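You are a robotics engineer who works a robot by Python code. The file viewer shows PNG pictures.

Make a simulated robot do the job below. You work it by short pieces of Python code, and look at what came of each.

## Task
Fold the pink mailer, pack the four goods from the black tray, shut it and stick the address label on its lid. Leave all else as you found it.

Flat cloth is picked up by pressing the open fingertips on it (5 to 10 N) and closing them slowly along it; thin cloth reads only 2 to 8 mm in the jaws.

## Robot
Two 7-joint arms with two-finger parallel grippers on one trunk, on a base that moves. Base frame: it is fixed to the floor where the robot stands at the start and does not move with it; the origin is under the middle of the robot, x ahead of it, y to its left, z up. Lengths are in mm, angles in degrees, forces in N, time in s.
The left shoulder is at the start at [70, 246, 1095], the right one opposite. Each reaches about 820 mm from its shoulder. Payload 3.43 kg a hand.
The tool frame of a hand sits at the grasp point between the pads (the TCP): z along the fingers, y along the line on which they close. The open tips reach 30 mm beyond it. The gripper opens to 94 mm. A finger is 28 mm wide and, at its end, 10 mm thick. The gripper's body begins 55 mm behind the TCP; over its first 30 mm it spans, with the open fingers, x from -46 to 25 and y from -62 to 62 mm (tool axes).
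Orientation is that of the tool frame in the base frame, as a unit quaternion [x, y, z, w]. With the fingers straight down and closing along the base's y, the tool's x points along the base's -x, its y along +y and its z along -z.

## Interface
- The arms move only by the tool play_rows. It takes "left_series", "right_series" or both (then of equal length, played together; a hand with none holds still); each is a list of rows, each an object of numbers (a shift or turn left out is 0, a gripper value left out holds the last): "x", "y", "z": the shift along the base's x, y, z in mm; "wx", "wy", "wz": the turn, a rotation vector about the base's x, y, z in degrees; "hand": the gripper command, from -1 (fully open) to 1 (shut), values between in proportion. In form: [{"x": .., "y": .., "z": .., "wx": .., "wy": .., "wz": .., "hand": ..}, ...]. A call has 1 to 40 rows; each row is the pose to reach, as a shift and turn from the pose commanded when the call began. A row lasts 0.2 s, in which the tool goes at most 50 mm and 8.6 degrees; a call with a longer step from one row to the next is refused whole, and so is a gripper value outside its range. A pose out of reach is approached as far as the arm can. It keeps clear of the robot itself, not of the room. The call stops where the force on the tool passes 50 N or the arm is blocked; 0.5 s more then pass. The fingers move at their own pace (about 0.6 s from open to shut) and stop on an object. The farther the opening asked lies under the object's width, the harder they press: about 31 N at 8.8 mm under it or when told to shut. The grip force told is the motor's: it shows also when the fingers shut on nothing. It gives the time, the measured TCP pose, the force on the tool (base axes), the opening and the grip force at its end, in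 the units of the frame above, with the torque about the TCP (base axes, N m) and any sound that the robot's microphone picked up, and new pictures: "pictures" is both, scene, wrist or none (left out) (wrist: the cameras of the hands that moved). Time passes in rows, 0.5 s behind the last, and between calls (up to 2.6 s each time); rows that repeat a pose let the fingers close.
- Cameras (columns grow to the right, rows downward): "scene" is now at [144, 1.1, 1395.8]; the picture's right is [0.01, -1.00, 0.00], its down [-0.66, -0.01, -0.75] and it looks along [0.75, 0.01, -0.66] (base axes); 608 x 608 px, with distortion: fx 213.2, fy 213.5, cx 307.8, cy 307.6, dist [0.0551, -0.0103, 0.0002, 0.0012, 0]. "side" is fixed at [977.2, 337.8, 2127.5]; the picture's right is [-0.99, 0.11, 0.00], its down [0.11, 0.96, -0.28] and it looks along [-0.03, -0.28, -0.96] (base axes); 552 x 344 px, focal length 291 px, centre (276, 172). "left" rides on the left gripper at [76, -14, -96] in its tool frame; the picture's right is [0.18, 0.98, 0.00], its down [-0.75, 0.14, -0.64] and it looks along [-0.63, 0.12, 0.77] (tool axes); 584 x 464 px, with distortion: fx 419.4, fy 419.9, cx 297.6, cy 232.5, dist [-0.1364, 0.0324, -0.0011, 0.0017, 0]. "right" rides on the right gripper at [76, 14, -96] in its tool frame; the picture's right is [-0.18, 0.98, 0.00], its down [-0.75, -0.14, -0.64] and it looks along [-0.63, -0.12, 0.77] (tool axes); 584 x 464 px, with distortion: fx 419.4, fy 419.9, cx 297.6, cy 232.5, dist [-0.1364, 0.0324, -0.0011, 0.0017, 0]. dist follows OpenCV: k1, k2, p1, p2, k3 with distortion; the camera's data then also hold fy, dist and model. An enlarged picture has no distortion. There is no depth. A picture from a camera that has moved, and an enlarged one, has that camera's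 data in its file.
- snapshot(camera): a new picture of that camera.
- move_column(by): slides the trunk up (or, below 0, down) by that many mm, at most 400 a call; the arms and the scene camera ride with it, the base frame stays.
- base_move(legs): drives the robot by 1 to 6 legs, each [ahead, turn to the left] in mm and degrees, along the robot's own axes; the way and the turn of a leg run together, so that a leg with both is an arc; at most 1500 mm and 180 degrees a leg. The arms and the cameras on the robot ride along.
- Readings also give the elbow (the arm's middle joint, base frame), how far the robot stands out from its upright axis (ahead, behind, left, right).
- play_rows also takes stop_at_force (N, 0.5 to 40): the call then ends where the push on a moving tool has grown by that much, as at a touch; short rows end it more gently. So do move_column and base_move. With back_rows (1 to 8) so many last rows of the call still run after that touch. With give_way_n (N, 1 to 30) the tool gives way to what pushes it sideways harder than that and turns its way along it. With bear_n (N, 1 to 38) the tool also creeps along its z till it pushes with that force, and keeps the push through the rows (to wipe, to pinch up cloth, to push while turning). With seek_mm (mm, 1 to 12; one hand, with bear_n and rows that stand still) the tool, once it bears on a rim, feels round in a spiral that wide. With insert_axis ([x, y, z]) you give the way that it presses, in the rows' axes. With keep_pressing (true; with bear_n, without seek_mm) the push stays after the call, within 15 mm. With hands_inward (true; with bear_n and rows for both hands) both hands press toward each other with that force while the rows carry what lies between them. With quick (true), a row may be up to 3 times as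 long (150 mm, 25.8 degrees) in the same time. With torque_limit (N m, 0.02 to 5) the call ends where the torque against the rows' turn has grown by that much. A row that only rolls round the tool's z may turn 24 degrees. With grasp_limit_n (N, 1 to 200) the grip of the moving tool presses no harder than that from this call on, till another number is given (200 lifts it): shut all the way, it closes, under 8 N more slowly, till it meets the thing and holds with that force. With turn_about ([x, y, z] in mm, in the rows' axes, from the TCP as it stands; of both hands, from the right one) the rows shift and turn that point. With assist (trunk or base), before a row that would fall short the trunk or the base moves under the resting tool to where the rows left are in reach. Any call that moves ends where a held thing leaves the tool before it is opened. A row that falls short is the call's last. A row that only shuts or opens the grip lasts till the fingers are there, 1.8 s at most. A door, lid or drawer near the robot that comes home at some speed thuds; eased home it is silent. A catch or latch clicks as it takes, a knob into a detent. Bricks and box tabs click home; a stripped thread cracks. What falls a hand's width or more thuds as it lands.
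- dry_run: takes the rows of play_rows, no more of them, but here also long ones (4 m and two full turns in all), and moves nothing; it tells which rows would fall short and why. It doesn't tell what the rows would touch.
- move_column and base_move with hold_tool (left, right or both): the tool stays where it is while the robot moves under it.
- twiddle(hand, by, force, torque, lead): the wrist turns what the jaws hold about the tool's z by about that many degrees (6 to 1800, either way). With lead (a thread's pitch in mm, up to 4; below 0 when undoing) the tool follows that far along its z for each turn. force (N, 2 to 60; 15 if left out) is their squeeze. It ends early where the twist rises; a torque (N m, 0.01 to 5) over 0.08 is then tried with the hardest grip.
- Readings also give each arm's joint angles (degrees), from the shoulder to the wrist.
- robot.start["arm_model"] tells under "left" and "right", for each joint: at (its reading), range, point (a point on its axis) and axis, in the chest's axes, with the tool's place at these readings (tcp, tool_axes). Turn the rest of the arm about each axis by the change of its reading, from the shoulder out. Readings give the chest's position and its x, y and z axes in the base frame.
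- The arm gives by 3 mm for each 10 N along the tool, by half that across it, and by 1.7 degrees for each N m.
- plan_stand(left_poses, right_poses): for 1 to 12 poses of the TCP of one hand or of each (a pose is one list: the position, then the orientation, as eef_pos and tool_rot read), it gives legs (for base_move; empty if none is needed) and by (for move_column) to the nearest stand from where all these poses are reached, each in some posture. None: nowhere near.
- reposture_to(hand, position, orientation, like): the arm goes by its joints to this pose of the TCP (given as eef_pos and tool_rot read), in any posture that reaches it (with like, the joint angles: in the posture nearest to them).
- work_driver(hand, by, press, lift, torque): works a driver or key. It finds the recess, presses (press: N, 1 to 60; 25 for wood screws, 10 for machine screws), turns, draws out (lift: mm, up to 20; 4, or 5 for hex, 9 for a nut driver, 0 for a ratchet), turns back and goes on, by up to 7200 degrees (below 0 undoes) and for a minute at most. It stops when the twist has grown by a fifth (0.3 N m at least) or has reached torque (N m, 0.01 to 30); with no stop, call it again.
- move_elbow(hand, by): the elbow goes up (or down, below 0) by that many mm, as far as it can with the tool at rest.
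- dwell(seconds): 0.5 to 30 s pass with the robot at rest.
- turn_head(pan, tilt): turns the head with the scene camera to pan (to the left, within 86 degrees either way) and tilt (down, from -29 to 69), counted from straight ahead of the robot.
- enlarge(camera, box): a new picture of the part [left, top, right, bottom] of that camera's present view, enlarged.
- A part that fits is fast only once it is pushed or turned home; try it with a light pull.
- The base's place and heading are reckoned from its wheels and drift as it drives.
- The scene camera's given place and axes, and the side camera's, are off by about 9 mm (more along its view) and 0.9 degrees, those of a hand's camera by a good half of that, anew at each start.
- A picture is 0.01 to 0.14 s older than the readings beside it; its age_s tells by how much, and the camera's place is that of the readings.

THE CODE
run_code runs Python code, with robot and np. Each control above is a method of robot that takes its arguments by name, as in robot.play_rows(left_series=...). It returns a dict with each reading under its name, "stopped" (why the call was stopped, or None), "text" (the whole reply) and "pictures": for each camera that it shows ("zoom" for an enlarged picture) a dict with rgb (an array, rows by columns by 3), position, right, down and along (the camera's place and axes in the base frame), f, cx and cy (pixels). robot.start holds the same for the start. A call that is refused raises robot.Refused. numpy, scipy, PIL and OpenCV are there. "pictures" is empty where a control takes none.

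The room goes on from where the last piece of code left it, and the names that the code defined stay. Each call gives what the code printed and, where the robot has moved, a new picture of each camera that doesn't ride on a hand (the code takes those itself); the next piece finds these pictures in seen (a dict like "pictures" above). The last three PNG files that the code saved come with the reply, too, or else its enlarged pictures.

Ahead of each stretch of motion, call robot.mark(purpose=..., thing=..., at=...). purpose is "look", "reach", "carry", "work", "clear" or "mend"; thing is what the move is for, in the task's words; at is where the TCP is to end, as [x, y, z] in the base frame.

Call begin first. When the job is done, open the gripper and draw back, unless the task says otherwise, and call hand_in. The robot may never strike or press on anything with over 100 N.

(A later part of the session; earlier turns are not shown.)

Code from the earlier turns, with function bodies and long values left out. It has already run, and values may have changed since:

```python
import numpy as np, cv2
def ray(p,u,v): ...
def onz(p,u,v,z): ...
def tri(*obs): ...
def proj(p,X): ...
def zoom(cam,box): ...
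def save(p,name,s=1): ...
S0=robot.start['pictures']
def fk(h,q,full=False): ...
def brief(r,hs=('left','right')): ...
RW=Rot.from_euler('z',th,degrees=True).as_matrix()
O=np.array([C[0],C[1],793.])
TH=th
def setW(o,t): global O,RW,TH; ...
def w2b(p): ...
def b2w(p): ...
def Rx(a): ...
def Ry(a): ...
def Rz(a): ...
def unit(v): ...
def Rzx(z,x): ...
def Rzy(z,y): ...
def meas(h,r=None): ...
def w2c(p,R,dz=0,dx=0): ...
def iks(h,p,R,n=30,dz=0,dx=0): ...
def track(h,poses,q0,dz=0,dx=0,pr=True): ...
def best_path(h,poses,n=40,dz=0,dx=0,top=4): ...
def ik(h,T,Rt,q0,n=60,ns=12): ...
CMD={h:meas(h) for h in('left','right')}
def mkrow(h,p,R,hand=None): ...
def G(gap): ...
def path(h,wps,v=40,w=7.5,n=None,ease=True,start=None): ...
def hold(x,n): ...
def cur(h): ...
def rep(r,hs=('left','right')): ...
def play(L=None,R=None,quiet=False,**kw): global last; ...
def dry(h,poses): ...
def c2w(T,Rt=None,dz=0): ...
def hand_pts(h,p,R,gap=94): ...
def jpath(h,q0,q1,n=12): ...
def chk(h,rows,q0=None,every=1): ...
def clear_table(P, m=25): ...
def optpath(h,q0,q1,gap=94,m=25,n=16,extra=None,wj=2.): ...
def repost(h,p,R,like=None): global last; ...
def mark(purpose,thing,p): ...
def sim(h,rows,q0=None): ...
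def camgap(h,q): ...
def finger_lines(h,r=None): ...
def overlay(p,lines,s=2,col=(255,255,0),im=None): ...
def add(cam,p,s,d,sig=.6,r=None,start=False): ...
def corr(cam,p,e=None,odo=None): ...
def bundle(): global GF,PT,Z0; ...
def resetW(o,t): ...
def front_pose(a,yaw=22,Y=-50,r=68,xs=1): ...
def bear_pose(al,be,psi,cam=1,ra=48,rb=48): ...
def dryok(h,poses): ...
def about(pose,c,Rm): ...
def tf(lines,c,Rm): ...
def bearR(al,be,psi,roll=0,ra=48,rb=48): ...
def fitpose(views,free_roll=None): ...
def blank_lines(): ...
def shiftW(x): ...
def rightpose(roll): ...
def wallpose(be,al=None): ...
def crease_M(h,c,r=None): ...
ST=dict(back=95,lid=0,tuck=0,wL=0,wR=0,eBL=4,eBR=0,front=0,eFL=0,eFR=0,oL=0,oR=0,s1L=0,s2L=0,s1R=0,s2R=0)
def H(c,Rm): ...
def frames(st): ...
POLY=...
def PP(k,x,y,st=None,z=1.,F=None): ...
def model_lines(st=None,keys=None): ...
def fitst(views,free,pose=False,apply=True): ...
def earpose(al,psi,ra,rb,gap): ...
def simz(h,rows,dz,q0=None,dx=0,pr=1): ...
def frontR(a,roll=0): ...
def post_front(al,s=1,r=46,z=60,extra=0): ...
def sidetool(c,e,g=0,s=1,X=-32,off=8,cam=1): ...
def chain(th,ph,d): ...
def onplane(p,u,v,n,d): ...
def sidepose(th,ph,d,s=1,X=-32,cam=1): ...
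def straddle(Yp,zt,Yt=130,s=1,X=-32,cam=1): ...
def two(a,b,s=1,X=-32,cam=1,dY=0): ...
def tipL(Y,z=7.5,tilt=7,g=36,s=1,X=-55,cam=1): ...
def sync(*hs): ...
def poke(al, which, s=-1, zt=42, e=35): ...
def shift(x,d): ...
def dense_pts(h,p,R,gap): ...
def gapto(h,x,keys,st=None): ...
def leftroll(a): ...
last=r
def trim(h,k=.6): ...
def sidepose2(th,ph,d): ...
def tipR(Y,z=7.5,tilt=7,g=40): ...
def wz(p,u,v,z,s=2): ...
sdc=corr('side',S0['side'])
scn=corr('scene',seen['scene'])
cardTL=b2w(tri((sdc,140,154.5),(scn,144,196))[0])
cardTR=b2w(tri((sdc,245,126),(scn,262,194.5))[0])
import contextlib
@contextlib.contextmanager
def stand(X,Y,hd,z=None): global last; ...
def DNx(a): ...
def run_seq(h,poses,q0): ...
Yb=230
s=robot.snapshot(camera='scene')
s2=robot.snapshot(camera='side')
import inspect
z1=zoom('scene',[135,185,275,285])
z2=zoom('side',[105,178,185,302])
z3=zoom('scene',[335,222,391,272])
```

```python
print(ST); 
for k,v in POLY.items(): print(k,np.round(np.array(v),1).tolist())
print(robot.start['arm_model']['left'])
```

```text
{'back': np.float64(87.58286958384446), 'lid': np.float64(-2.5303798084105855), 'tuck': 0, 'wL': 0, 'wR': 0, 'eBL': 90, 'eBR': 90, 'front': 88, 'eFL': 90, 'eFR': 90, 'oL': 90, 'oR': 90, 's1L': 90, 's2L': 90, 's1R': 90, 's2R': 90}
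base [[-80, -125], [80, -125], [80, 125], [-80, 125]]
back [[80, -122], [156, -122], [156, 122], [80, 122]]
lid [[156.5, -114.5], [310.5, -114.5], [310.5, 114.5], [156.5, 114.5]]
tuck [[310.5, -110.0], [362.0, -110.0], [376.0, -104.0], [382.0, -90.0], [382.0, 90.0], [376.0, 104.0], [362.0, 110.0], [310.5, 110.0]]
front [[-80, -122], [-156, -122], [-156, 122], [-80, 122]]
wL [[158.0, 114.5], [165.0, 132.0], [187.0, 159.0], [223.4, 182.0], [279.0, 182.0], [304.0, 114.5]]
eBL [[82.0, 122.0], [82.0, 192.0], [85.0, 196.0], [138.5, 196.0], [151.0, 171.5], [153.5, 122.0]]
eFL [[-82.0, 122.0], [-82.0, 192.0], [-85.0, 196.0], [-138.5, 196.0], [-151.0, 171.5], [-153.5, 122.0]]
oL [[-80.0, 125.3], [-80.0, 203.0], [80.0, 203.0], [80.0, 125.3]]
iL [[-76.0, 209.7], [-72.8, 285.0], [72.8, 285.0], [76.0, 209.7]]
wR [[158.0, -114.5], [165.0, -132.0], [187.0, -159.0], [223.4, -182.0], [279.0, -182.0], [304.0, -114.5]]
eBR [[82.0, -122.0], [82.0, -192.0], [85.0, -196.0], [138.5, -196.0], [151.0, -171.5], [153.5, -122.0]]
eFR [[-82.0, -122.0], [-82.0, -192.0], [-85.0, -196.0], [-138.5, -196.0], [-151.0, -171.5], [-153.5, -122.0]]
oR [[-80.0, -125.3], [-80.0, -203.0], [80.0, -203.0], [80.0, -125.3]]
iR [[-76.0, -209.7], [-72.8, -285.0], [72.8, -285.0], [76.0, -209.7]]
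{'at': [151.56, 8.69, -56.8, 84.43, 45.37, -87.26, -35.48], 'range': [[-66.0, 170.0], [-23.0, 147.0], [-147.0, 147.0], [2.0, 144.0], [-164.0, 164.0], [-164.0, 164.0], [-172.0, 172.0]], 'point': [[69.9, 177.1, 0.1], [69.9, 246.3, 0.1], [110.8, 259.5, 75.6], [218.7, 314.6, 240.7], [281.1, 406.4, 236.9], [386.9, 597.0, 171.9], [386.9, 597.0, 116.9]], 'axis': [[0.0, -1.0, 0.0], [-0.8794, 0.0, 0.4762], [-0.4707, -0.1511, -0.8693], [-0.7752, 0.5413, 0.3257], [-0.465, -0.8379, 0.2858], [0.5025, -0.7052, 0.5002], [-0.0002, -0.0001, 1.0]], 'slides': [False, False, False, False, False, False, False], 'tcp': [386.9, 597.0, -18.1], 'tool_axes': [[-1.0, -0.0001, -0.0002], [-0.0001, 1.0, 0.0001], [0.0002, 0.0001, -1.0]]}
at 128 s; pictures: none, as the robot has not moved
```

```python
def stx(**k):
    s=dict(ST);s.update(k);return s
def wingpose(n,st,r=113,s=40,psi=30):
    sg=1 if n=='L' else -1;F=frames(st)['w'+n];a=np.radians(psi)
    z=F[:3,:3]@np.array([-np.cos(a),-sg*np.sin(a),0]);x=F[:3,:3]@np.array([np.sin(a),-sg*np.cos(a),0])
    tip=(F@np.array([156.5+r,sg*(114.5+s),1,1]))[:3];return tip-30*z,Rzx(z,x)
def tuckpose(st,y=0,d=52,xs=1,psi=0):
    F=frames(st)['tuck'];a=np.radians(psi);z=F[:3,:3]@np.array([-np.cos(a),np.sin(a),0]);x=F[:3,:3]@np.array([np.sin(a),np.cos(a),0])*xs
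    tip=(F@np.array([310.5+d,y,1,1]))[:3];return tip-30*z,Rzx(z,x)
def lidst(phi,**k): return stx(lid=180-ST['back']-phi,**k)
p=corr('scene',s['pictures']['scene']);print('leg foot',wz(p,224,607,-801,1.5),wz(p,553,598,-801,1.5))
qL=last['left_joint angles'];qR=last['right_joint angles']
for D in (450,500,550):
  for zc in (420,350):
    print('D',D,'z',zc)
    with stand(-D,0,0,zc):
        seq=[('w0',*wingpose('L',lidst(93))),('w45',*wingpose('L',lidst(90,wL=48))),('w97',*wingpose('L',lidst(85,wL=97))),('l60',*wingpose('L',lidst(60,wL=97))),('l36',*wingpose('L',lidst(36,wL=97)))]
        run_seq('left',seq,qL)
```

```text
leg foot [-111.5  979.9 -801. ] [ -63.6 -419.6 -801. ]
D 450 z 420
   w0 [104.  49.  65.  91. 108.  72. -81.] err 0 j4max 91 cam 117 elbow [-172.  446.  459.]
   w45 [110.  59.  62. 122.  66.  55.  10.] err 0 j4max 122 cam 117 elbow [-215.  482.  464.]
   w97 [105.  40.  66. 128.  27.  91.  76.] err 0 j4max 129 cam 117 elbow [-146.  411.  470.]
   l60 [101.  28.  47. 138. -21. 115.  97.] err 0 j4max 138 cam 98 elbow [-115.  363.  453.]
   l36 [ 95. -10.  24. 124. -52. 161. 102.] err 0 j4max 137 cam 47 elbow [-96. 185. 420.]
D 450 z 350
   w0 [112.  49.  66.  91. 108.  80. -81.] err 0 j4max 91 cam 117 elbow [-180.  447.  416.]
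   w45 [116.  61.  68. 122.  73.  65.   3.] err 0 j4max 122 cam 117 elbow [-225.  485.  412.]
   w97 [114.  42.  71. 129.  38.  94.  69.] err 0 j4max 130 cam 117 elbow [-161.  417.  436.]
   l60 [113.  32.  53. 142.  -8. 113.  93.] err 18 j4max 142 cam 102 elbow [-136.  381.  434.]
   l36 [110.  -9.  30. 136. -40. 155. 107.] err 18 j4max 142 cam 50 elbow [-105.  188.  424.]
D 500 z 420
   w0 [100.  41.  68.  75. 109.  77. -89.] err 0 j4max 75 cam 117 elbow [-194.  413.  450.]
   w45 [107.  53.  64. 111.  72.  54.   3.] err 0 j4max 111 cam 117 elbow [-240.  462.  465.]
   w97 [105.  37.  66. 118.  32.  85.  73.] err 0 j4max 119 cam 117 elbow [-189.  400.  472.]
   l60 [100.  32.  51. 131. -17. 104.  95.] err 0 j4max 131 cam 108 elbow [-172.  378.  446.]
   l36 [ 86.  16.  36. 119. -65. 142.  90.] err 0 j4max 130 cam 70 elbow [-149.  308.  376.]
D 500 z 350
   w0 [107.  41.  68.  76. 109.  85. -89.] err 0 j4max 76 cam 117 elbow [-200.  414.  410.]
   w45 [113.  54.  68. 111.  78.  63.  -3.] err 0 j4max 111 cam 117 elbow [-250.  465.  416.]
   w97 [113.  39.  69. 119.  41.  88.  66.] err 0 j4max 119 cam 117 elbow [-202.  405.  437.]
   l60 [110.  35.  55. 136.  -5. 103.  91.] err 0 j4max 136 cam 110 elbow [-190.  393.  422.]
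   l36 [102.  12.  35. 130. -52. 143.  94.] err 0 j4max 137 cam 67 elbow [-145.  291.  388.]
D 550 z 420
   w0 [ 96.  30.  70.  55. 110.  85. -99.] err 0 j4max 55 cam 117 elbow [-216.  367.  437.]
   w45 [104.  47.  66.  98.  79.  53.  -5.] err 0 j4max 98 cam 117 elbow [-266.  439.  461.]
   w97 [105.  34.  65. 107.  38.  79.  69.] err 0 j4max 108 cam 117 elbow [-229.  384.  472.]
   l60 [ 99.  32.  53. 122. -11.  94.  95.] err 0 j4max 122 cam 113 elbow [-223.  381.  443.]
   l36 [ 84.  21.  42. 113. -57. 125.  96.] err 0 j4max 122 cam 86 elbow [-207.  333.  370.]
D 550 z 350
   w0 [103.  30.  70.  55. 109.  92. -99.] err 0 j4max 55 cam 117 elbow [-220.  367.  399.]
   w45 [110.  48.  70.  98.  82.  62. -10.] err 0 j4max 98 cam 117 elbow [-274.  441.  415.]
   w97 [112.  35.  68. 108.  46.  83.  62.] err 0 j4max 108 cam 117 elbow [-241.  388.  437.]
   l60 [109.  35.  57. 128.  -1.  94.  90.] err 0 j4max 128 cam 115 elbow [-238.  394.  415.]
   l36 [ 98.  22.  41. 124. -49. 126.  95.] err 0 j4max 128 cam 86 elbow [-204.  337.  365.]
at 128 s; pictures: none, as the robot has not moved
```

```python
a=robot.snapshot(camera='right')['pictures']['right'];save(a,'a.png',1.6)
b=robot.snapshot(camera='left')['pictures']['left'];save(b,'b.png',1.6)
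z2=zoom('side',[112,182,166,222]); save(z2,'c.png',2)
```

```text
at 128 s; pictures: a.png, b.png, c.png
```

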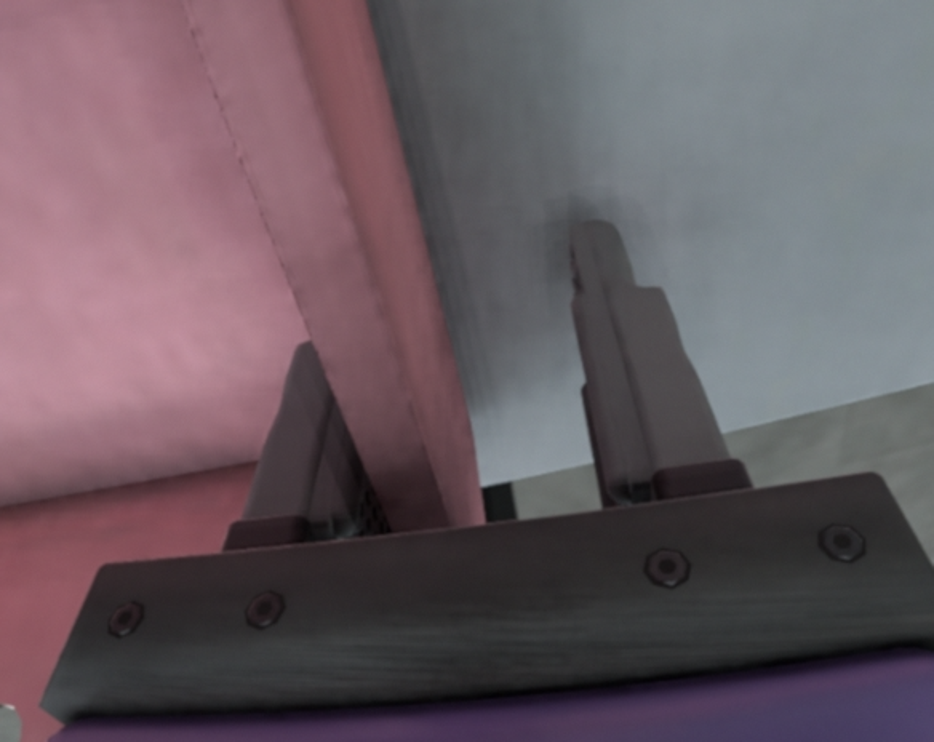

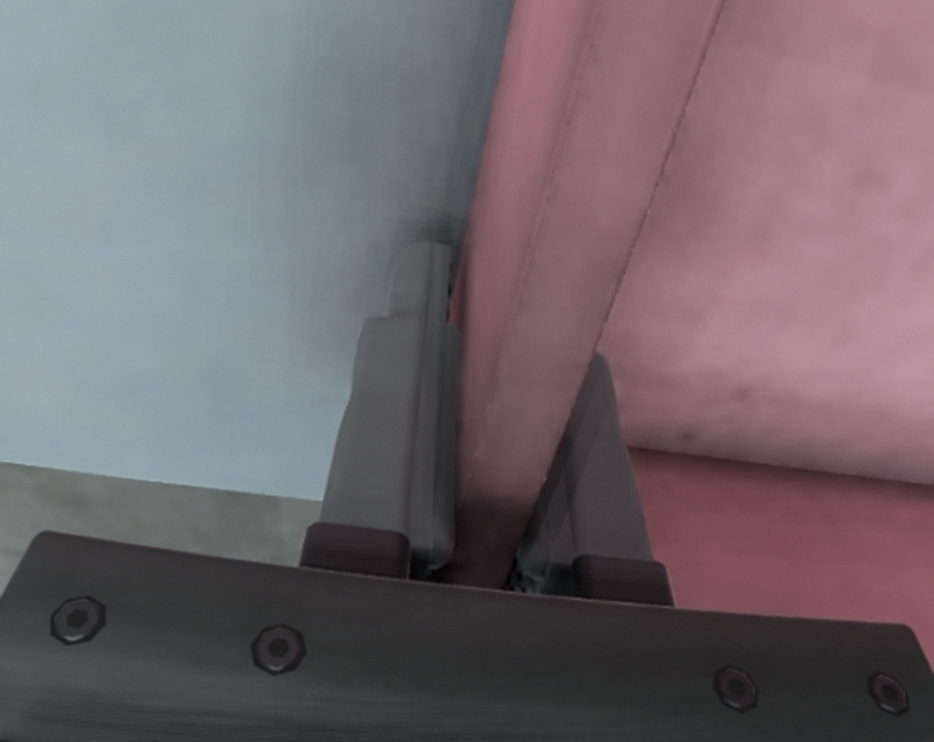

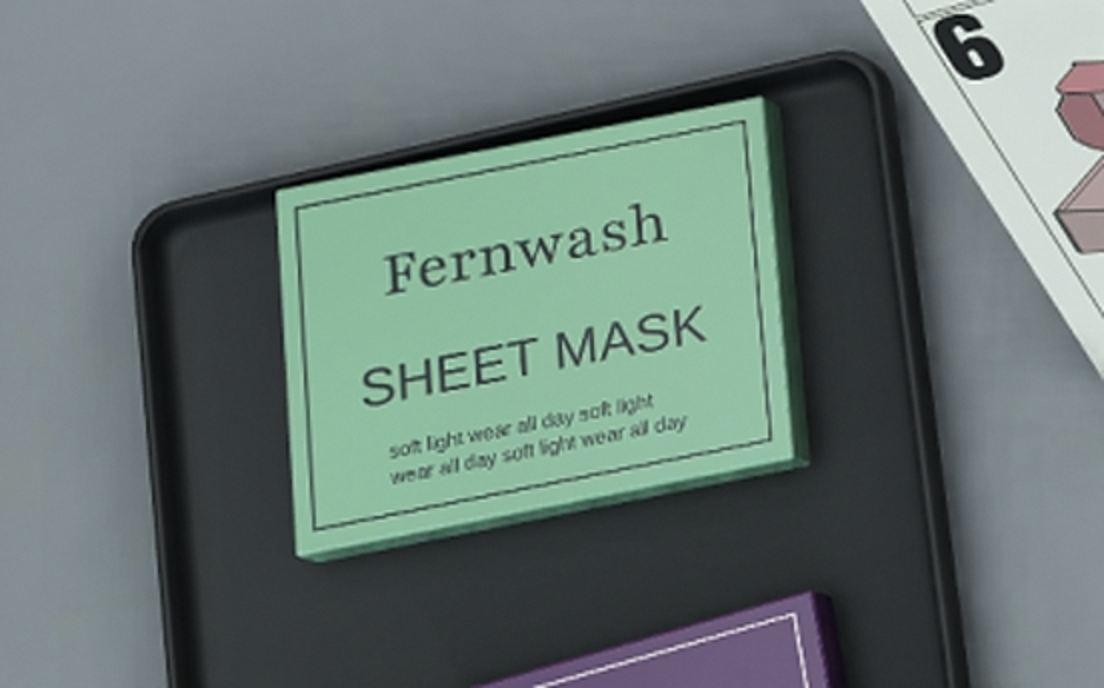

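```python
def tipR(tip,R): return (np.array(tip,float)-30*R[:,2],R)
def gpose(h,c,half,lean=10,out=2,a=180,yaw=0):
    sg=1 if h=='left' else -1;R=Rz(yaw)@Ry(-lean)@Rx(-sg*out)@DNx(a)
    return tipR(np.array(c,float)+Rz(yaw)@np.array([0,sg*half,0]),R)
print(gpose('left',[0,0,0],75))
BX=np.array([130,190,0.])
for a in (180,0):
 for Sg in ((-330,650,3,350),(-345,660,0,330)):
  print('cam',a,Sg)
  for h,q0 in(('left',qL),('right',qR)):
    q0=np.array(q0,float);q0[6]=-110 if a else 60
    with stand(*Sg):
        q=run_seq(h,[('trav',*gpose(h,[Sg[0]+450,Sg[1],130],100,a=a)),('above',*gpose(h,[295,710,60],78,a=a)),('grip',*gpose(h,[295,710,9],75,a=a))],q0)
    with stand(-400,190,0,Sg[3]):
        run_seq(h,[('trav',*gpose(h,[50,190,110],75,a=a)),('above',*gpose(h,BX+[5,0,100],75,a=a)),('down',*gpose(h,BX+[5,0,6],75,a=a))],q)
    print('    gaps',[gapto(h,gpose(h,[5,0,6],75,a=a)+(1,),[k]) for k in('lid','front','iL','iR')])
```

```text
(array([-5.2, 76. , 29.5]), array([[-1. ,  0. ,  0.2],
       [ 0. ,  1. , -0. ],
       [-0.2, -0. , -1. ]]))
cam 180 (-330, 650, 3, 350)
   trav [ 119.   33.   60.  116.   76.   75. -126.] err 0 j4max 116 cam 117 elbow [ -47. 1046.  461.]
   above [ 100.   20.   61.   70.   82.   72. -156.] err 0 j4max 113 cam 117 elbow [  2. 987. 383.]
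   grip [  94.   18.   61.   67.   81.   67. -154.] err 0 j4max 69 cam 117 elbow [  7. 977. 354.]
   trav [ 115.   32.   61.  117.   72.   75. -121.] err 0 j4max 117 cam 117 elbow [-90. 569. 447.]
   above [ 109.   27.   62.   97.   75.   75. -134.] err 0 j4max 114 cam 117 elbow [-70. 544. 424.]
   down [  98.   24.   60.   93.   69.   67. -128.] err 0 j4max 97 cam 117 elbow [-56. 531. 373.]
    gaps [(48, 'lid'), (27, 'front'), (5, 'iL'), (140, 'iR')]
   trav [ 123.   41.   56.  122.   74.   75. -123.] err 0 j4max 122 cam 117 elbow [-32. 248. 463.]
   above [  98.   12.   63.   67.   80.   75. -145.] err 0 j4max 119 cam 117 elbow [ 42. 387. 378.]
   grip [  92.   10.   63.   63.   78.   70. -144.] err 0 j4max 65 cam 117 elbow [ 44. 398. 347.]
   trav [ 114.   33.   62.  117.   70.   77. -121.] err 0 j4max 117 cam 117 elbow [ -89. -192.  440.]
   above [ 108.   27.   64.   97.   74.   76. -134.] err 0 j4max 114 cam 117 elbow [ -70. -166.  420.]
   down [  97.   24.   60.   93.   68.   68. -129.] err 0 j4max 97 cam 117 elbow [ -56. -153.  370.]
    gaps [(48, 'lid'), (27, 'front'), (140, 'iL'), (5, 'iR')]
cam 180 (-345, 660, 0, 330)
   trav [ 122.   37.   60.  119.   77.   78. -127.] err 0 j4max 119 cam 117 elbow [ -60. 1061.  449.]
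   above [ 102.   22.   61.   70.   83.   74. -156.] err 0 j4max 116 cam 116 elbow [  0. 990. 373.]
   grip [  96.   20.   61.   67.   82.   69. -154.] err 0 j4max 69 cam 117 elbow [  6. 981. 345.]
   trav [ 117.   33.   62.  117.   74.   77. -123.] err 0 j4max 117 cam 117 elbow [-95. 572. 436.]
   above [ 111.   27.   64.   97.   76.   78. -136.] err 0 j4max 114 cam 117 elbow [-73. 546. 413.]
   down [ 100.   25.   60.   94.   70.   69. -130.] err 0 j4max 97 cam 117 elbow [-58. 535. 363.]
    gaps [(48, 'lid'), (27, 'front'), (5, 'iL'), (140, 'iR')]
   trav [ 123.   37.   59.  119.   77.   77. -127.] err 0 j4max 119 cam 117 elbow [-60. 259. 451.]
   above [  98.    7.   65.   58.   82.   78. -153.] err 0 j4max 115 cam 116 elbow [ 15. 406. 358.]
   grip [  92.    5.   65.   54.   80.   74. -152.] err 0 j4max 57 cam 116 elbow [ 16. 416. 327.]
   trav [ 115.   34.   64.  117.   72.   79. -123.] err 0 j4max 117 cam 117 elbow [ -94. -195.  427.]
   above [ 109.   28.   65.   98.   75.   79. -136.] err 0 j4max 114 cam 117 elbow [ -73. -168.  408.]
   down [  99.   25.   61.   94.   68.   70. -130.] err 0 j4max 97 cam 117 elbow [ -59. -157.  360.]
    gaps [(48, 'lid'), (27, 'front'), (140, 'iL'), (5, 'iR')]
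cam 0 (-330, 650, 3, 350)
   trav [118.  33.  61. 116.  75.  76.  54.] err 0 j4max 116 cam 117 elbow [ -46. 1048.  457.]
   above [97. 21. 65. 70. 78. 74. 24.] err 0 j4max 113 cam 117 elbow [  2. 991. 374.]
   grip [91. 19. 65. 67. 76. 70. 25.] err 0 j4max 69 cam 117 elbow [  6. 982. 344.]
   trav [110.  34.  66. 117.  67.  81.  58.] err 0 j4max 117 cam 117 elbow [-87. 578. 426.]
   above [104.  29.  68.  97.  69.  80.  44.] err 0 j4max 114 cam 117 elbow [-68. 551. 405.]
   down [93. 26. 66. 93. 62. 72. 49.] err 0 j4max 97 cam 117 elbow [-58. 541. 352.]
    gaps [(3, 'lid'), (27, 'front'), (5, 'iL'), (140, 'iR')]
   trav [121.  41.  57. 122.  73.  77.  57.] err 0 j4max 122 cam 117 elbow [-31. 246. 458.]
   above [97. 13. 66. 67. 77. 76. 34.] err 0 j4max 118 cam 117 elbow [ 42. 384. 372.]
   grip [90. 11. 66. 63. 74. 73. 36.] err 0 j4max 65 cam 117 elbow [ 43. 394. 339.]
   trav [110.  35.  66. 117.  66.  81.  57.] err 0 j4max 117 cam 117 elbow [ -87. -198.  425.]
   above [104.  29.  68.  97.  69.  80.  44.] err 0 j4max 114 cam 117 elbow [ -68. -171.  404.]
   down [93. 26. 66. 93. 62. 72. 49.] err 0 j4max 97 cam 117 elbow [ -59. -161.  352.]
    gaps [(3, 'lid'), (27, 'front'), (140, 'iL'), (5, 'iR')]
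cam 0 (-345, 660, 0, 330)
   trav [121.  38.  61. 119.  76.  79.  53.] err 0 j4max 119 cam 117 elbow [ -59. 1063.  445.]
   above [100.  23.  65.  70.  79.  76.  23.] err 0 j4max 116 cam 117 elbow [  0. 994. 364.]
   grip [93. 21. 65. 67. 77. 72. 25.] err 0 j4max 69 cam 117 elbow [  5. 986. 335.]
   trav [112.  35.  67. 117.  69.  82.  56.] err 0 j4max 117 cam 117 elbow [-92. 580. 416.]
   above [106.  29.  69.  97.  71.  82.  43.] err 0 j4max 114 cam 117 elbow [-71. 553. 395.]
   down [95. 27. 66. 94. 64. 74. 48.] err 0 j4max 97 cam 117 elbow [-60. 544. 343.]
    gaps [(3, 'lid'), (27, 'front'), (5, 'iL'), (140, 'iR')]
   trav [122.  38.  60. 119.  76.  78.  53.] err 0 j4max 119 cam 117 elbow [-59. 258. 447.]
   above [96.  7. 68. 58. 78. 80. 27.] err 0 j4max 115 cam 117 elbow [ 15. 404. 352.]
   grip [90.  6. 68. 54. 75. 76. 28.] err 0 j4max 57 cam 117 elbow [ 16. 413. 319.]
   trav [111.  35.  68. 117.  68.  84.  55.] err 0 j4max 117 cam 117 elbow [ -91. -201.  410.]
   above [106.  29.  70.  97.  70.  83.  43.] err 0 j4max 114 cam 117 elbow [ -71. -174.  391.]
   down [95. 27. 67. 94. 63. 75. 48.] err 0 j4max 97 cam 117 elbow [ -60. -165.  340.]
    gaps [(3, 'lid'), (27, 'front'), (140, 'iL'), (5, 'iR')]
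at 128 s; pictures: none, as the robot has not moved
```

```python
pR,RR0=CMD['right'];pL,RL0=CMD['left']
tR=gpose('right',[-10,0,175],105,lean=8,out=1.5);tL=gpose('left',[-10,0,175],105,lean=8,out=1.5)
r1=path('right',[(pR+[0,7,18],RR0),(np.array([-32,-124,128.]),DNx(0))],v=35)
st=r1[-1]
r2=path('right',[(np.array([-26,-122,165.]),Ry(-3)@DNx(60),G(20)),(np.array([-20,-114,195.]),Ry(-6)@DNx(120),1),tR+(1,)],w=8,start=st)
l2=path('left',[(pL+[130,190,1.5],RL0)],v=30)
e=l2[-1][0]
l3=path('left',[(e+[0,0,3],RL0,G(34)),(e+[0,0,45],RL0,G(34)),(e+[-8,-5,90],DNx(-8),G(34)),(np.array([45,240,175.]),Ry(-3)@DNx(-65),G(15)),(np.array([10,165,197.]),Ry(-6)@DNx(-125),1),tL+(1,)],w=8,start=l2[-1])
l3=[(e,RL0,G(34))]+l3
print(len(r1),len(r2),len(l2),len(l3))
for h,rows in(('right',r1+r2),('left',l2+l3)):
    qs,cl=sim(h,rows);print(h,None if qs is None else (np.round(qs[-1]),qs[:,3].max(),cl))
print(min(gapto('left',(x[0]-[130,190,0],x[1],x[2]),['lid','wL','tuck'])[0] for x in l3))
mark('clear','pink mailer',r1[-1][0]);play(R=r1)
mark('carry','pink mailer',e);play(L=l2,R=r2[:len(l2)])
```

```text
4 24 9 27
right (array([ 114.,   39.,   60.,  120.,   70.,   77., -124.]), np.float64(119.72162388844055), np.float64(22.15832039910726))
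left (array([ 112.,   38.,   62.,  118.,   69.,   79., -126.]), np.float64(118.09350180454723), np.float64(11.060805602101478))
19
t=128.9 stop=None
 left p [-33.8 126.7  40.2] dp [-0.2  1.8 -0.8] dw [ 0.2 -0.1  0.1] F [-0.4  0.3  0.1] M [-0.01, -0.04, 0.06] gap 13.2 gf 30.6 q [96, 31, 50, 107, 67, 62, 58]
 right p [ -30.1 -122.8  129.6] dp [1.9 1.2 1.6] dw [-0.5 -0.3  0.2] F [ 0.5  0.1 -1. ] M [-0.03, -0.03, -0.04] gap 40.5 gf 0.2 q [109, 35, 52, 115, 73, 71, 55]
 right joints allow a turn about the tool's z of: [120.0, -230.0]
 stops so far: 1, the hardest at 58 N
t=131.5 stop=None
 left p [ 96.2 318.8  42. ] dp [-0.2  4.  -0.5] dw [ 0.3 -0.  -0. ] F [-0.5  0.7 -0.4] M [0.14, 0.06, -0.04] gap 13.2 gf 31.3 q [94, 42, 49, 77, 86, 64, 11]
 right p [ -25.  -121.4  170.3] dp [0.4 0.1 1.4] dw [ 0.2 -0.2  0.4] F [-0.8 -0.  -0.3] M [0.03, 0.01, 0.01] gap 17.1 gf 0.0 q [118, 35, 50, 119, 78, 69, -11]
 left joints allow a turn about the tool's z of: [180.0, -160.0]
 right joints allow a turn about the tool's z of: [190.0, -160.0]
 stops so far: 1, the hardest at 58 N
at 131 s; pictures: scene, side
```

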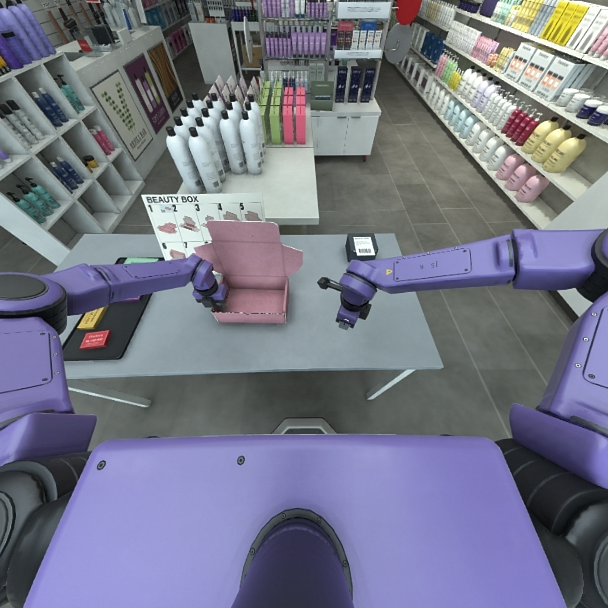

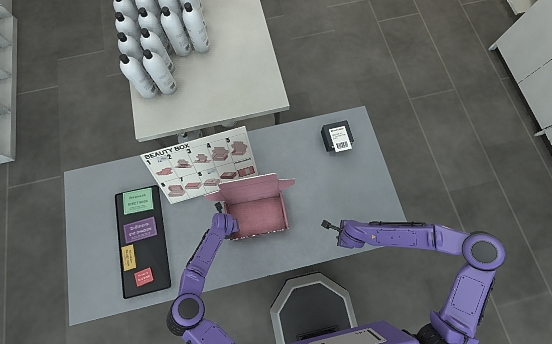

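```python
d=np.array([0,2.8,0]);CMD['left']=(CMD['left'][0]+d,CMD['left'][1])
l3=[(x[0]+d*max(0,1-i/8),x[1],x[2]) for i,x in enumerate(l3)]
mark('clear','pink mailer',tL[0]);play(L=l3,R=r2[len(l2):])
a=zoom('scene',[195,205,315,335]);save(a,'a.png',1.5);sc1=a
b=zoom('side',[195,160,310,250]);save(b,'b.png',2);sd1=b
c=zoom('scene',[335,222,391,272]);lab_sc1=c;lab_sd1=zoom('side',[312,115,366,157]);save(lab_sd1,'c.png',1.6)
```

```text
t=137.4 stop=None
 left p [-14.5 104.5 204. ] dp [-0.3 -1.3 -0.7] dw [-0.2 -0.   0.1] F [-0.3 -0.5 -0.3] M [0.01, -0.01, 0.0] gap 0.0 gf 24.4 q [123, 32, 51, 118, 80, 67, -123]
 right p [ -15.  -104.7  205.8] dp [-0.9  1.   1.1] dw [0.3 0.2 0. ] F [ 0.1 -0.  -0.1] M [0.02, -0.01, 0.01] gap 0.3 gf 24.2 q [125, 32, 49, 119, 82, 65, -121]
 left joints allow a turn about the tool's z of: [50.0, -360.0]
 right joints allow a turn about the tool's z of: [300.0, -50.0]
 stops so far: 1, the hardest at 58 N
at 137 s; pictures: scene, side, a.png, b.png, c.png
```

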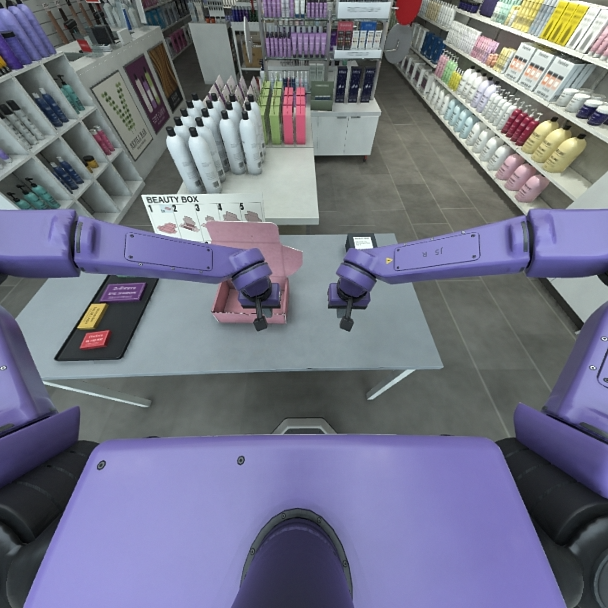

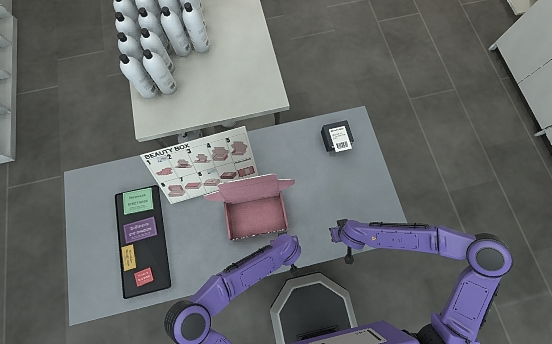

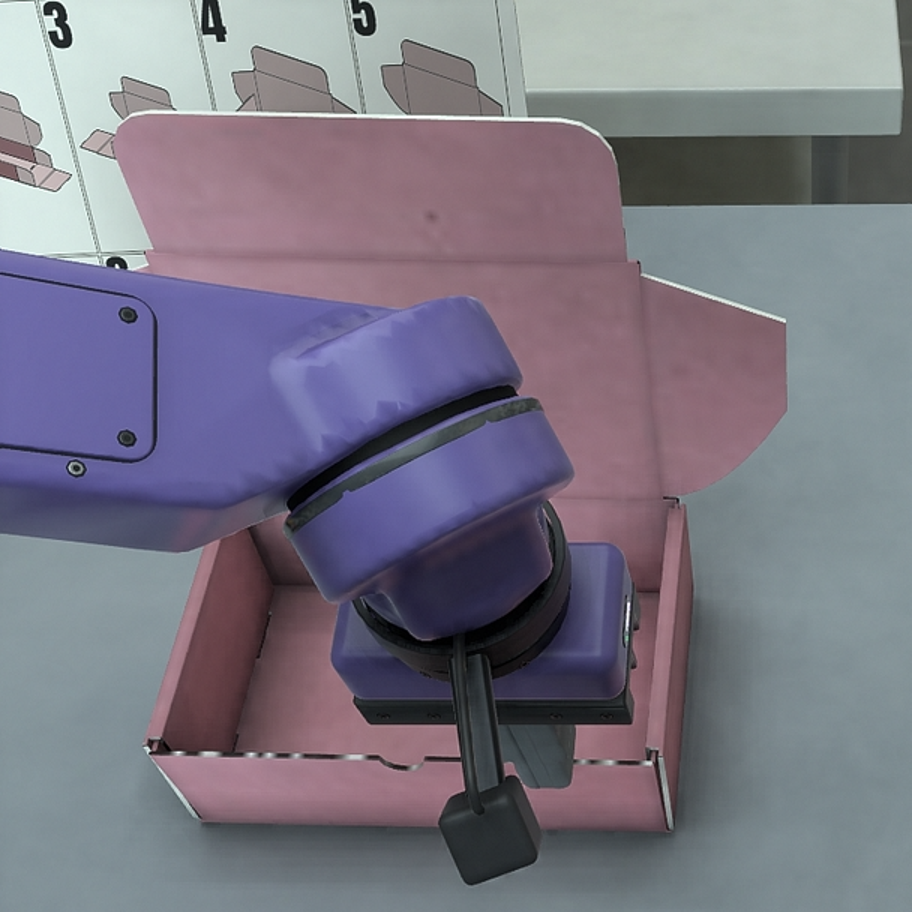

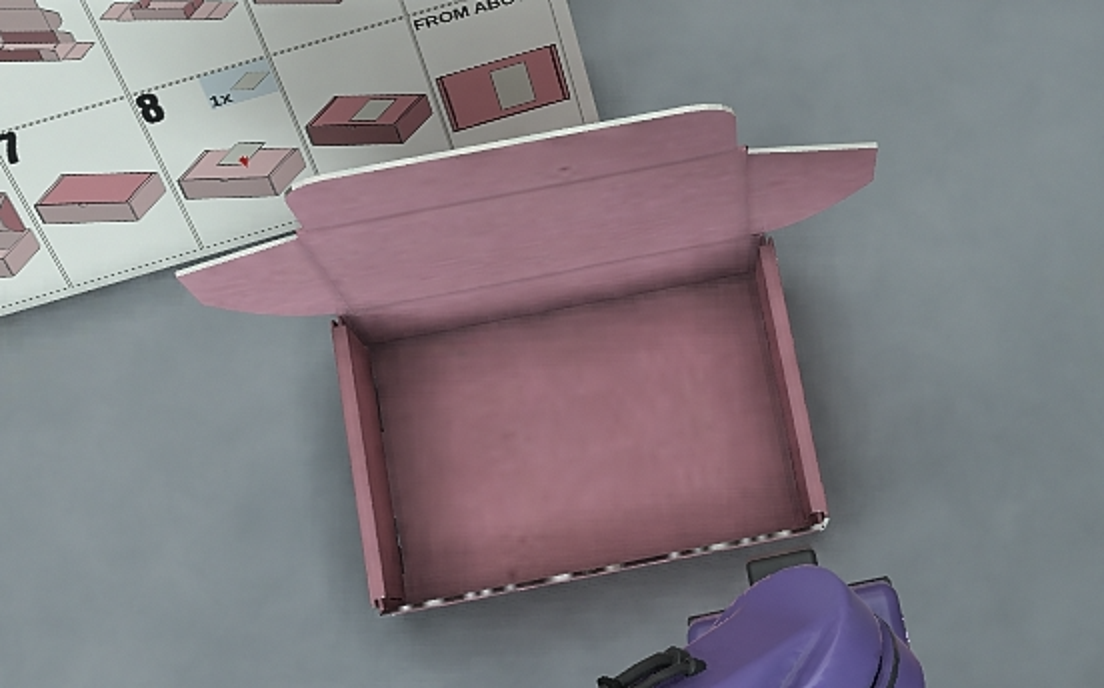

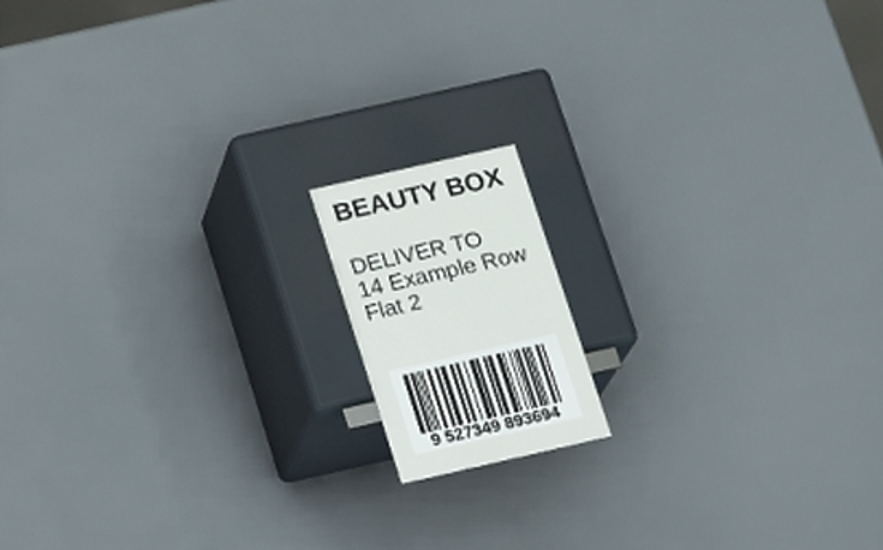

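```python
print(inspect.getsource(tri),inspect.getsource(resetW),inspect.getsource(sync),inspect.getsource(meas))
def pix(u,v,s): return ((u+.5)/s-.5,(v+.5)/s-.5)
def tri2(obs):
    A=np.zeros((3,3));b=np.zeros(3);rs=[]
    for p,u,v,s in obs:
        o=b2w(p['position']);d=onplane(p,*pix(u,v,s),[0,0,1],-500)-o;d/=np.linalg.norm(d);M=np.eye(3)-np.outer(d,d);A+=M;b+=M@o;rs.append((o,M))
    x=np.linalg.solve(A,b);return x,max(np.linalg.norm(M@(x-o)) for o,M in rs)
A=corr('scene',z3);B=corr('side',lab_sd1)
LABP={}
for n,a,b in(('TL',(259,251),(309,189)),('TR',(498,250),(515,144)),('BR',(566,506),(611,436)),('BL',(311,508),(402,484)),('dTL',(183,202),(233,139)),('dTR',(547,200),(548,69)),('dFR',(611,432),(637,340)),('dFL',(222,436),(312,410)),('barL',(259,450),(346,423)),('barR',(588,447),(621,362))):
    x,e=tri2([(A,*a,1.3),(B,*b,1.6)]);LABP[n]=w2b(x);print(n,x,round(e,1))
print('foot',wz(A,188,605,0,1.3),wz(A,550,602,0,1.3))
O0=O.copy();TH0=TH
setW_keep=(O0,TH0)
```

```text
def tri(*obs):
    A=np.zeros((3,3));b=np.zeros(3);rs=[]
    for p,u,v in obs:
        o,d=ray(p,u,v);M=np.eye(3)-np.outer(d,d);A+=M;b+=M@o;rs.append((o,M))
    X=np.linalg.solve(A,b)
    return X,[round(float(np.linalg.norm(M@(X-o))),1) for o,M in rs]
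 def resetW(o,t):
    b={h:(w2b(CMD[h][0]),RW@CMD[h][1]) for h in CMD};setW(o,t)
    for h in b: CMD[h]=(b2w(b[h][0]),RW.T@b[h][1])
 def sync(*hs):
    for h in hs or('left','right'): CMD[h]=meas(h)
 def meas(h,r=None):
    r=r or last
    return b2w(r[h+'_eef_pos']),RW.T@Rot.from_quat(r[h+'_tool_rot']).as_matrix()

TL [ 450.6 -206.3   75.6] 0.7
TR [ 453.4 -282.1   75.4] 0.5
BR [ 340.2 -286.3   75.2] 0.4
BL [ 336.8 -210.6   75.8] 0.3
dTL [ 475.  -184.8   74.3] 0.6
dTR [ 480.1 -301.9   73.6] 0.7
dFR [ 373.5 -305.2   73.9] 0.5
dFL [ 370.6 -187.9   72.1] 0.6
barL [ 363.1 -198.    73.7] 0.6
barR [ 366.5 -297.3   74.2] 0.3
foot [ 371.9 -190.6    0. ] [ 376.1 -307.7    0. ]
at 137 s; pictures: none, as the robot has not moved
```

```python
p0=robot.start['pictures']['scene']
lines=[[w2b([x,y,z]) for x,y in((-454-520,-300),(-454-520,300),(-335-520,900),(-335,1200),(-110,1200))] for z in(-801,)]
lines.append([w2b([-454,0,-801]),w2b([-335,660,-801])])
lines=[[a+(b-a)*t for a,b in zip(l[:-1],l[1:]) for t in np.linspace(0,1,8)] for l in lines]
overlay(p0,lines,1.6).save('a.png')
```

```text
at 137 s; pictures: a.png
```

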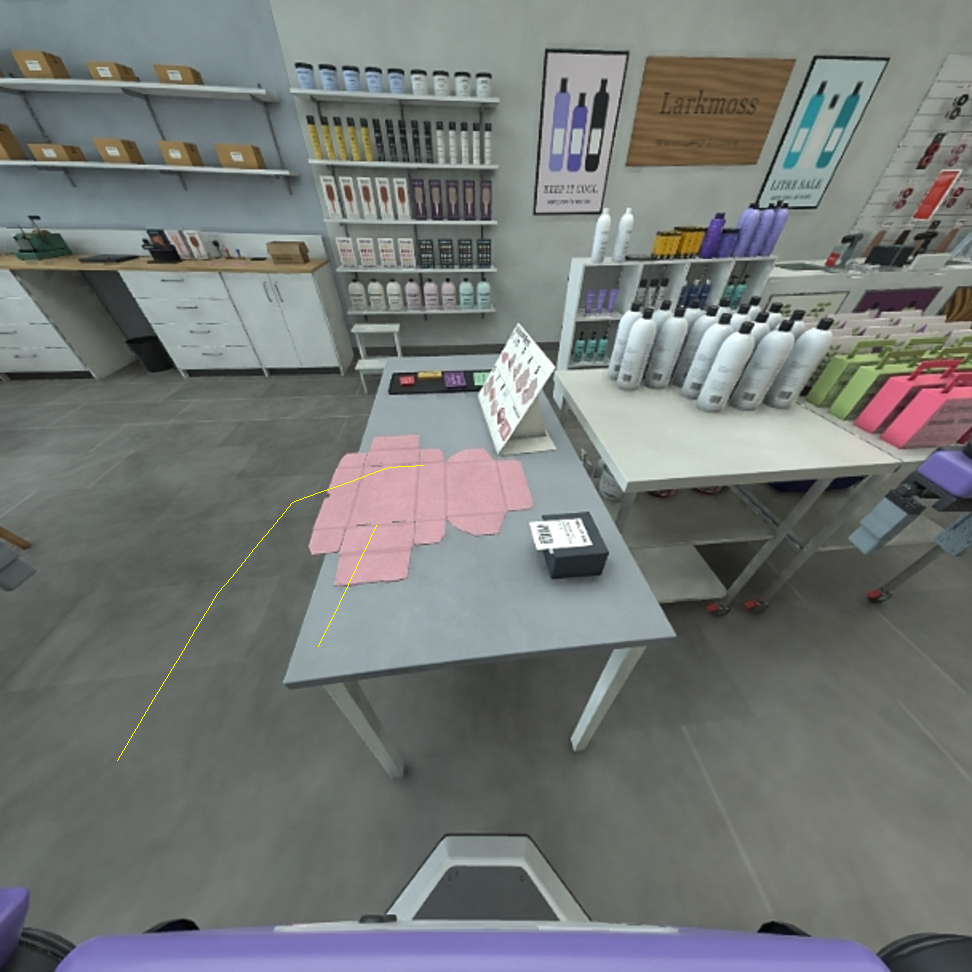

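```python
a=zoom('side',[255,260,375,344]);save(a,'a.png',2);b=zoom('scene',[260,400,350,445]);save(b,'b.png',1.6);c=zoom('scene',[55,375,175,425]);save(c,'c.png',1.6)
bs_a,bs_b,bs_c=a,b,c;print(a['rgb'].shape,b['rgb'].shape,c['rgb'].shape)
```

```text
(344, 552, 3) (608, 608, 3) (608, 608, 3)
at 137 s; pictures: a.png, b.png, c.png
```

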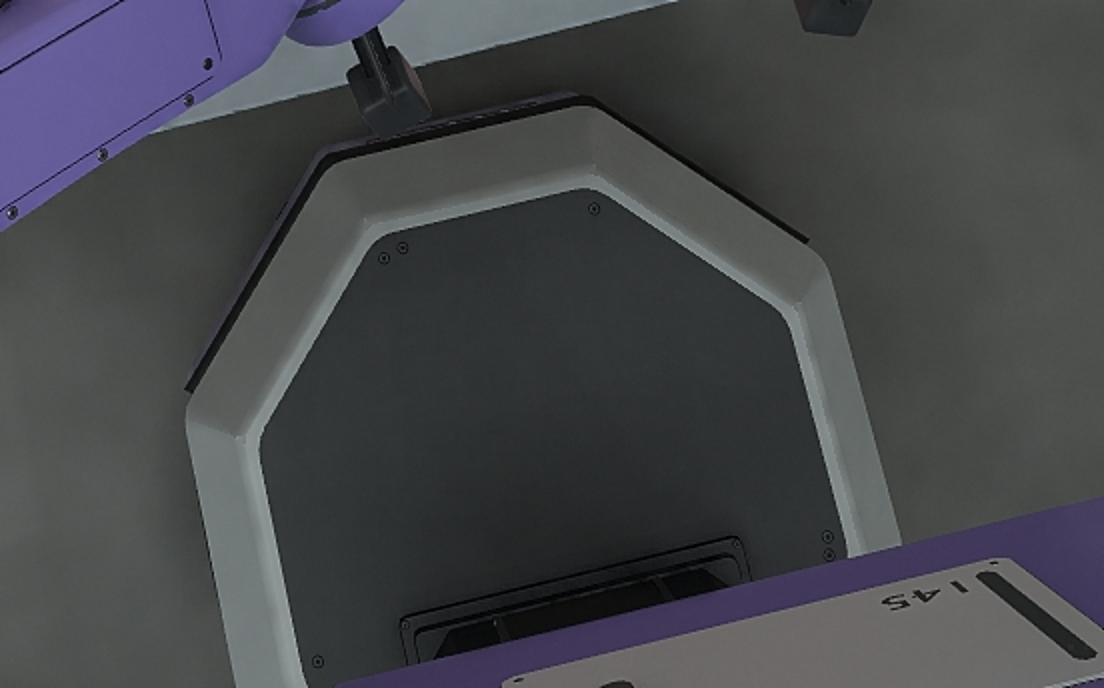

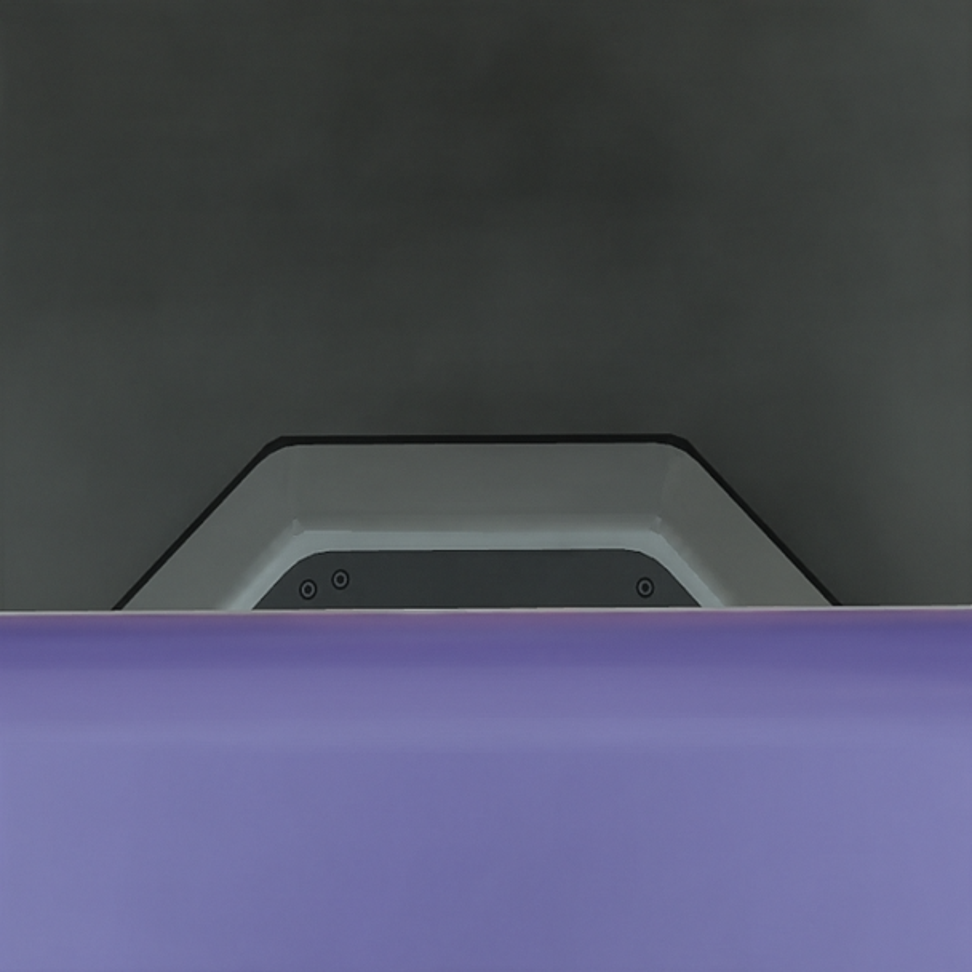

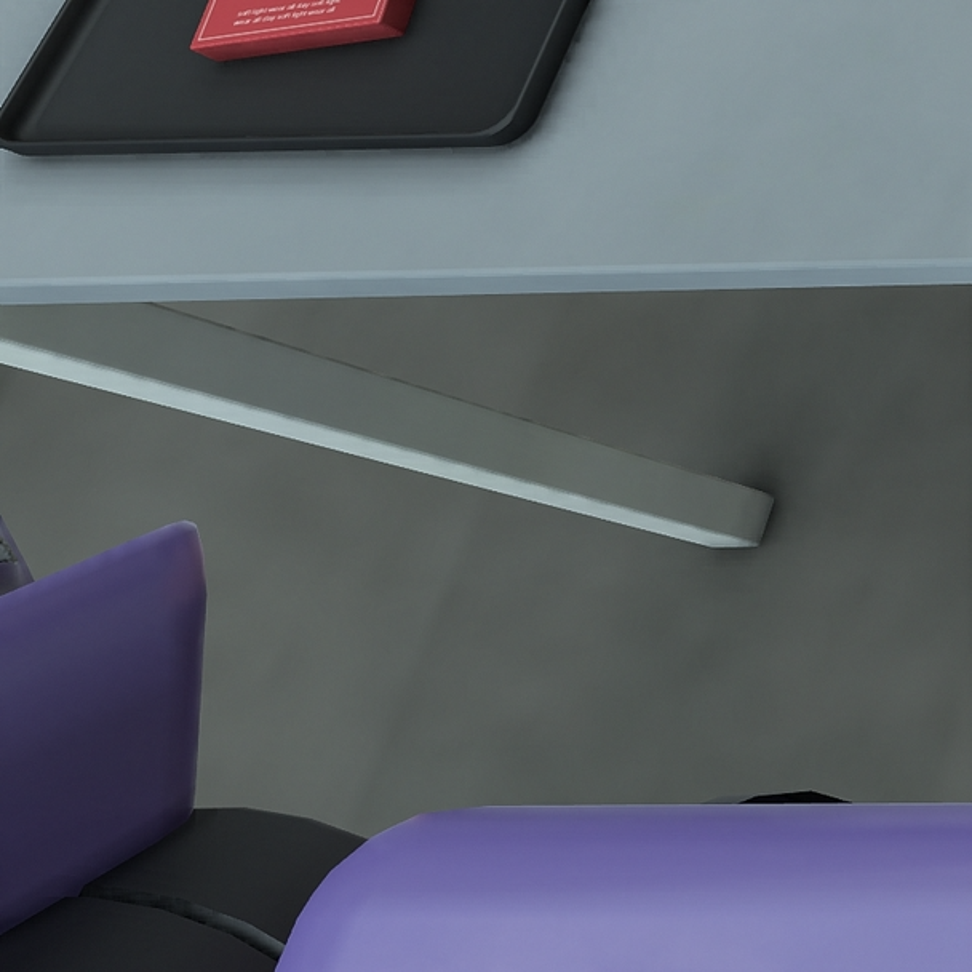

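```python
A=corr('side',bs_a);B=corr('scene',bs_b);C=corr('scene',bs_c)
def rpos(r=None):
    r=r or last;x=r['robot x, y, heading'];p=b2w([x[0],x[1],0]);return np.array([p[0],p[1],x[2]-TH])
rp=rpos();print(rp)
rel=lambda P:Rz(-rp[2])@(P-[rp[0],rp[1],0])
for a,b in(((325,150),(277,437)),((590,95),(680,435)),((594,209),(645,587)),((403,247),(340,579))):
    x,e=tri2([(A,*a,2),(B,*b,1.6)]);print(rel(x),e)
for z in(-620,):
    for a in((186,390),(809,240),(186,425),(830,272),(232,685),(900,540)): print(a,rel(wz(A,*a,z)))
for a in((401,620),(741,536),(440,632),(712,572)):print('col',rel(wz(A,*a,-520)))
for a in((758,545),(774,497),(712,547)): print('leg',wz(C,*a,-801,1.6))
for a in((0,287),(970,258)): print('edge',wz(C,*a,0,1.6))
```

```text
[-454.    -0.2    0.8]
[ 254.3   96.4 -618.8] 0.9686684038824689
[ 253.2 -108.  -595.3] 1.3961467277370685
[ 182.9  -83.3 -523.1] 0.3188324884886125
[ 186.1   57.2 -525.7] 0.23675359806599397
(186, 390) [ 111.7  233.3 -620. ]
(809, 240) [ 116.5 -249.3 -620. ]
(186, 425) [  88.4  238.1 -620. ]
(830, 272) [  91.5 -258.7 -620. ]
(232, 685) [ -86.6  240.  -620. ]
(900, 540) [ -95.2 -258.9 -620. ]
col [ -46.3  112.6 -520. ]
col [ -44.1 -130.7 -520. ]
col [ -59.1   87.9 -520. ]
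col [ -61.8 -105.1 -520. ]
leg [-122.3  974.6 -801. ]
leg [ -89.   975.9 -801. ]
leg [-124.1 1007.9 -801. ]
edge [-149.8  768.7    0. ]
edge [-132.9  413.1    0. ]
at 137 s; pictures: none, as the robot has not moved
```

```python
def drive(legs,**kw):
    global last
    old={h:meas(h) for h in CMD};off={h:(old[h][1].T@(CMD[h][0]-old[h][0]),old[h][1].T@CMD[h][1]) for h in CMD}
    r=robot.base_move(legs=[[float(a),float(b)] for a,b in legs],**kw);last=r
    for h in CMD:
        p,R=meas(h);CMD[h]=(p+R@off[h][0],R@off[h][1])
    rep(r);print('stand',rpos());return r
def column(by,**kw):
    global last
    old={h:meas(h) for h in CMD};off={h:CMD[h][0]-old[h][0] for h in CMD}
    r=robot.move_column(by=float(by),**kw);last=r
    for h in CMD: CMD[h]=(meas(h)[0]+off[h],CMD[h][1])
    rep(r);print('chest z',b2w(r['chest position'])[2]);return r
def legs_to(X,Y,hd,back=False):
    a=rpos();d=np.array([X,Y])-a[:2];t=np.degrees(np.arctan2(d[1],d[0]))+(180 if back else 0);w=lambda x:(x+180)%360-180
    return [[0,w(t-a[2])],[(-1 if back else 1)*np.linalg.norm(d),0],[0,w(hd-t)]]
lg=legs_to(-345,650,3);print(lg)
mark('reach','sheet mask',[90,780,205]);r=drive(lg)
```

```text
[[0, np.float64(79.71132031656987)], [np.float64(659.2683720960543), 0], [0, np.float64(-77.48478389310567)]]
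t=148.1 stop=None
 left p [ 67.6 795.5 204.4] dp [-0.2 -1.3 -0.7] dw [-0.2 -0.   0.1] F [-0.2 -1.1  0.7] M [-0.02, 0.01, 0.04] gap 0.0 gf 23.8 q [123, 32, 51, 118, 80, 67, -123]
 right p [ 83.4 586.5 204.1] dp [-0.9  1.   1.1] dw [0.3 0.2 0. ] F [-0.4 -0.4  0.1] M [0.03, 0.02, 0.01] gap 0.3 gf 24.6 q [125, 32, 49, 119, 82, 65, -121]
 stops so far: 1, the hardest at 58 N
stand [-363.4  657.     5.1]
at 148 s; pictures: scene, side
```

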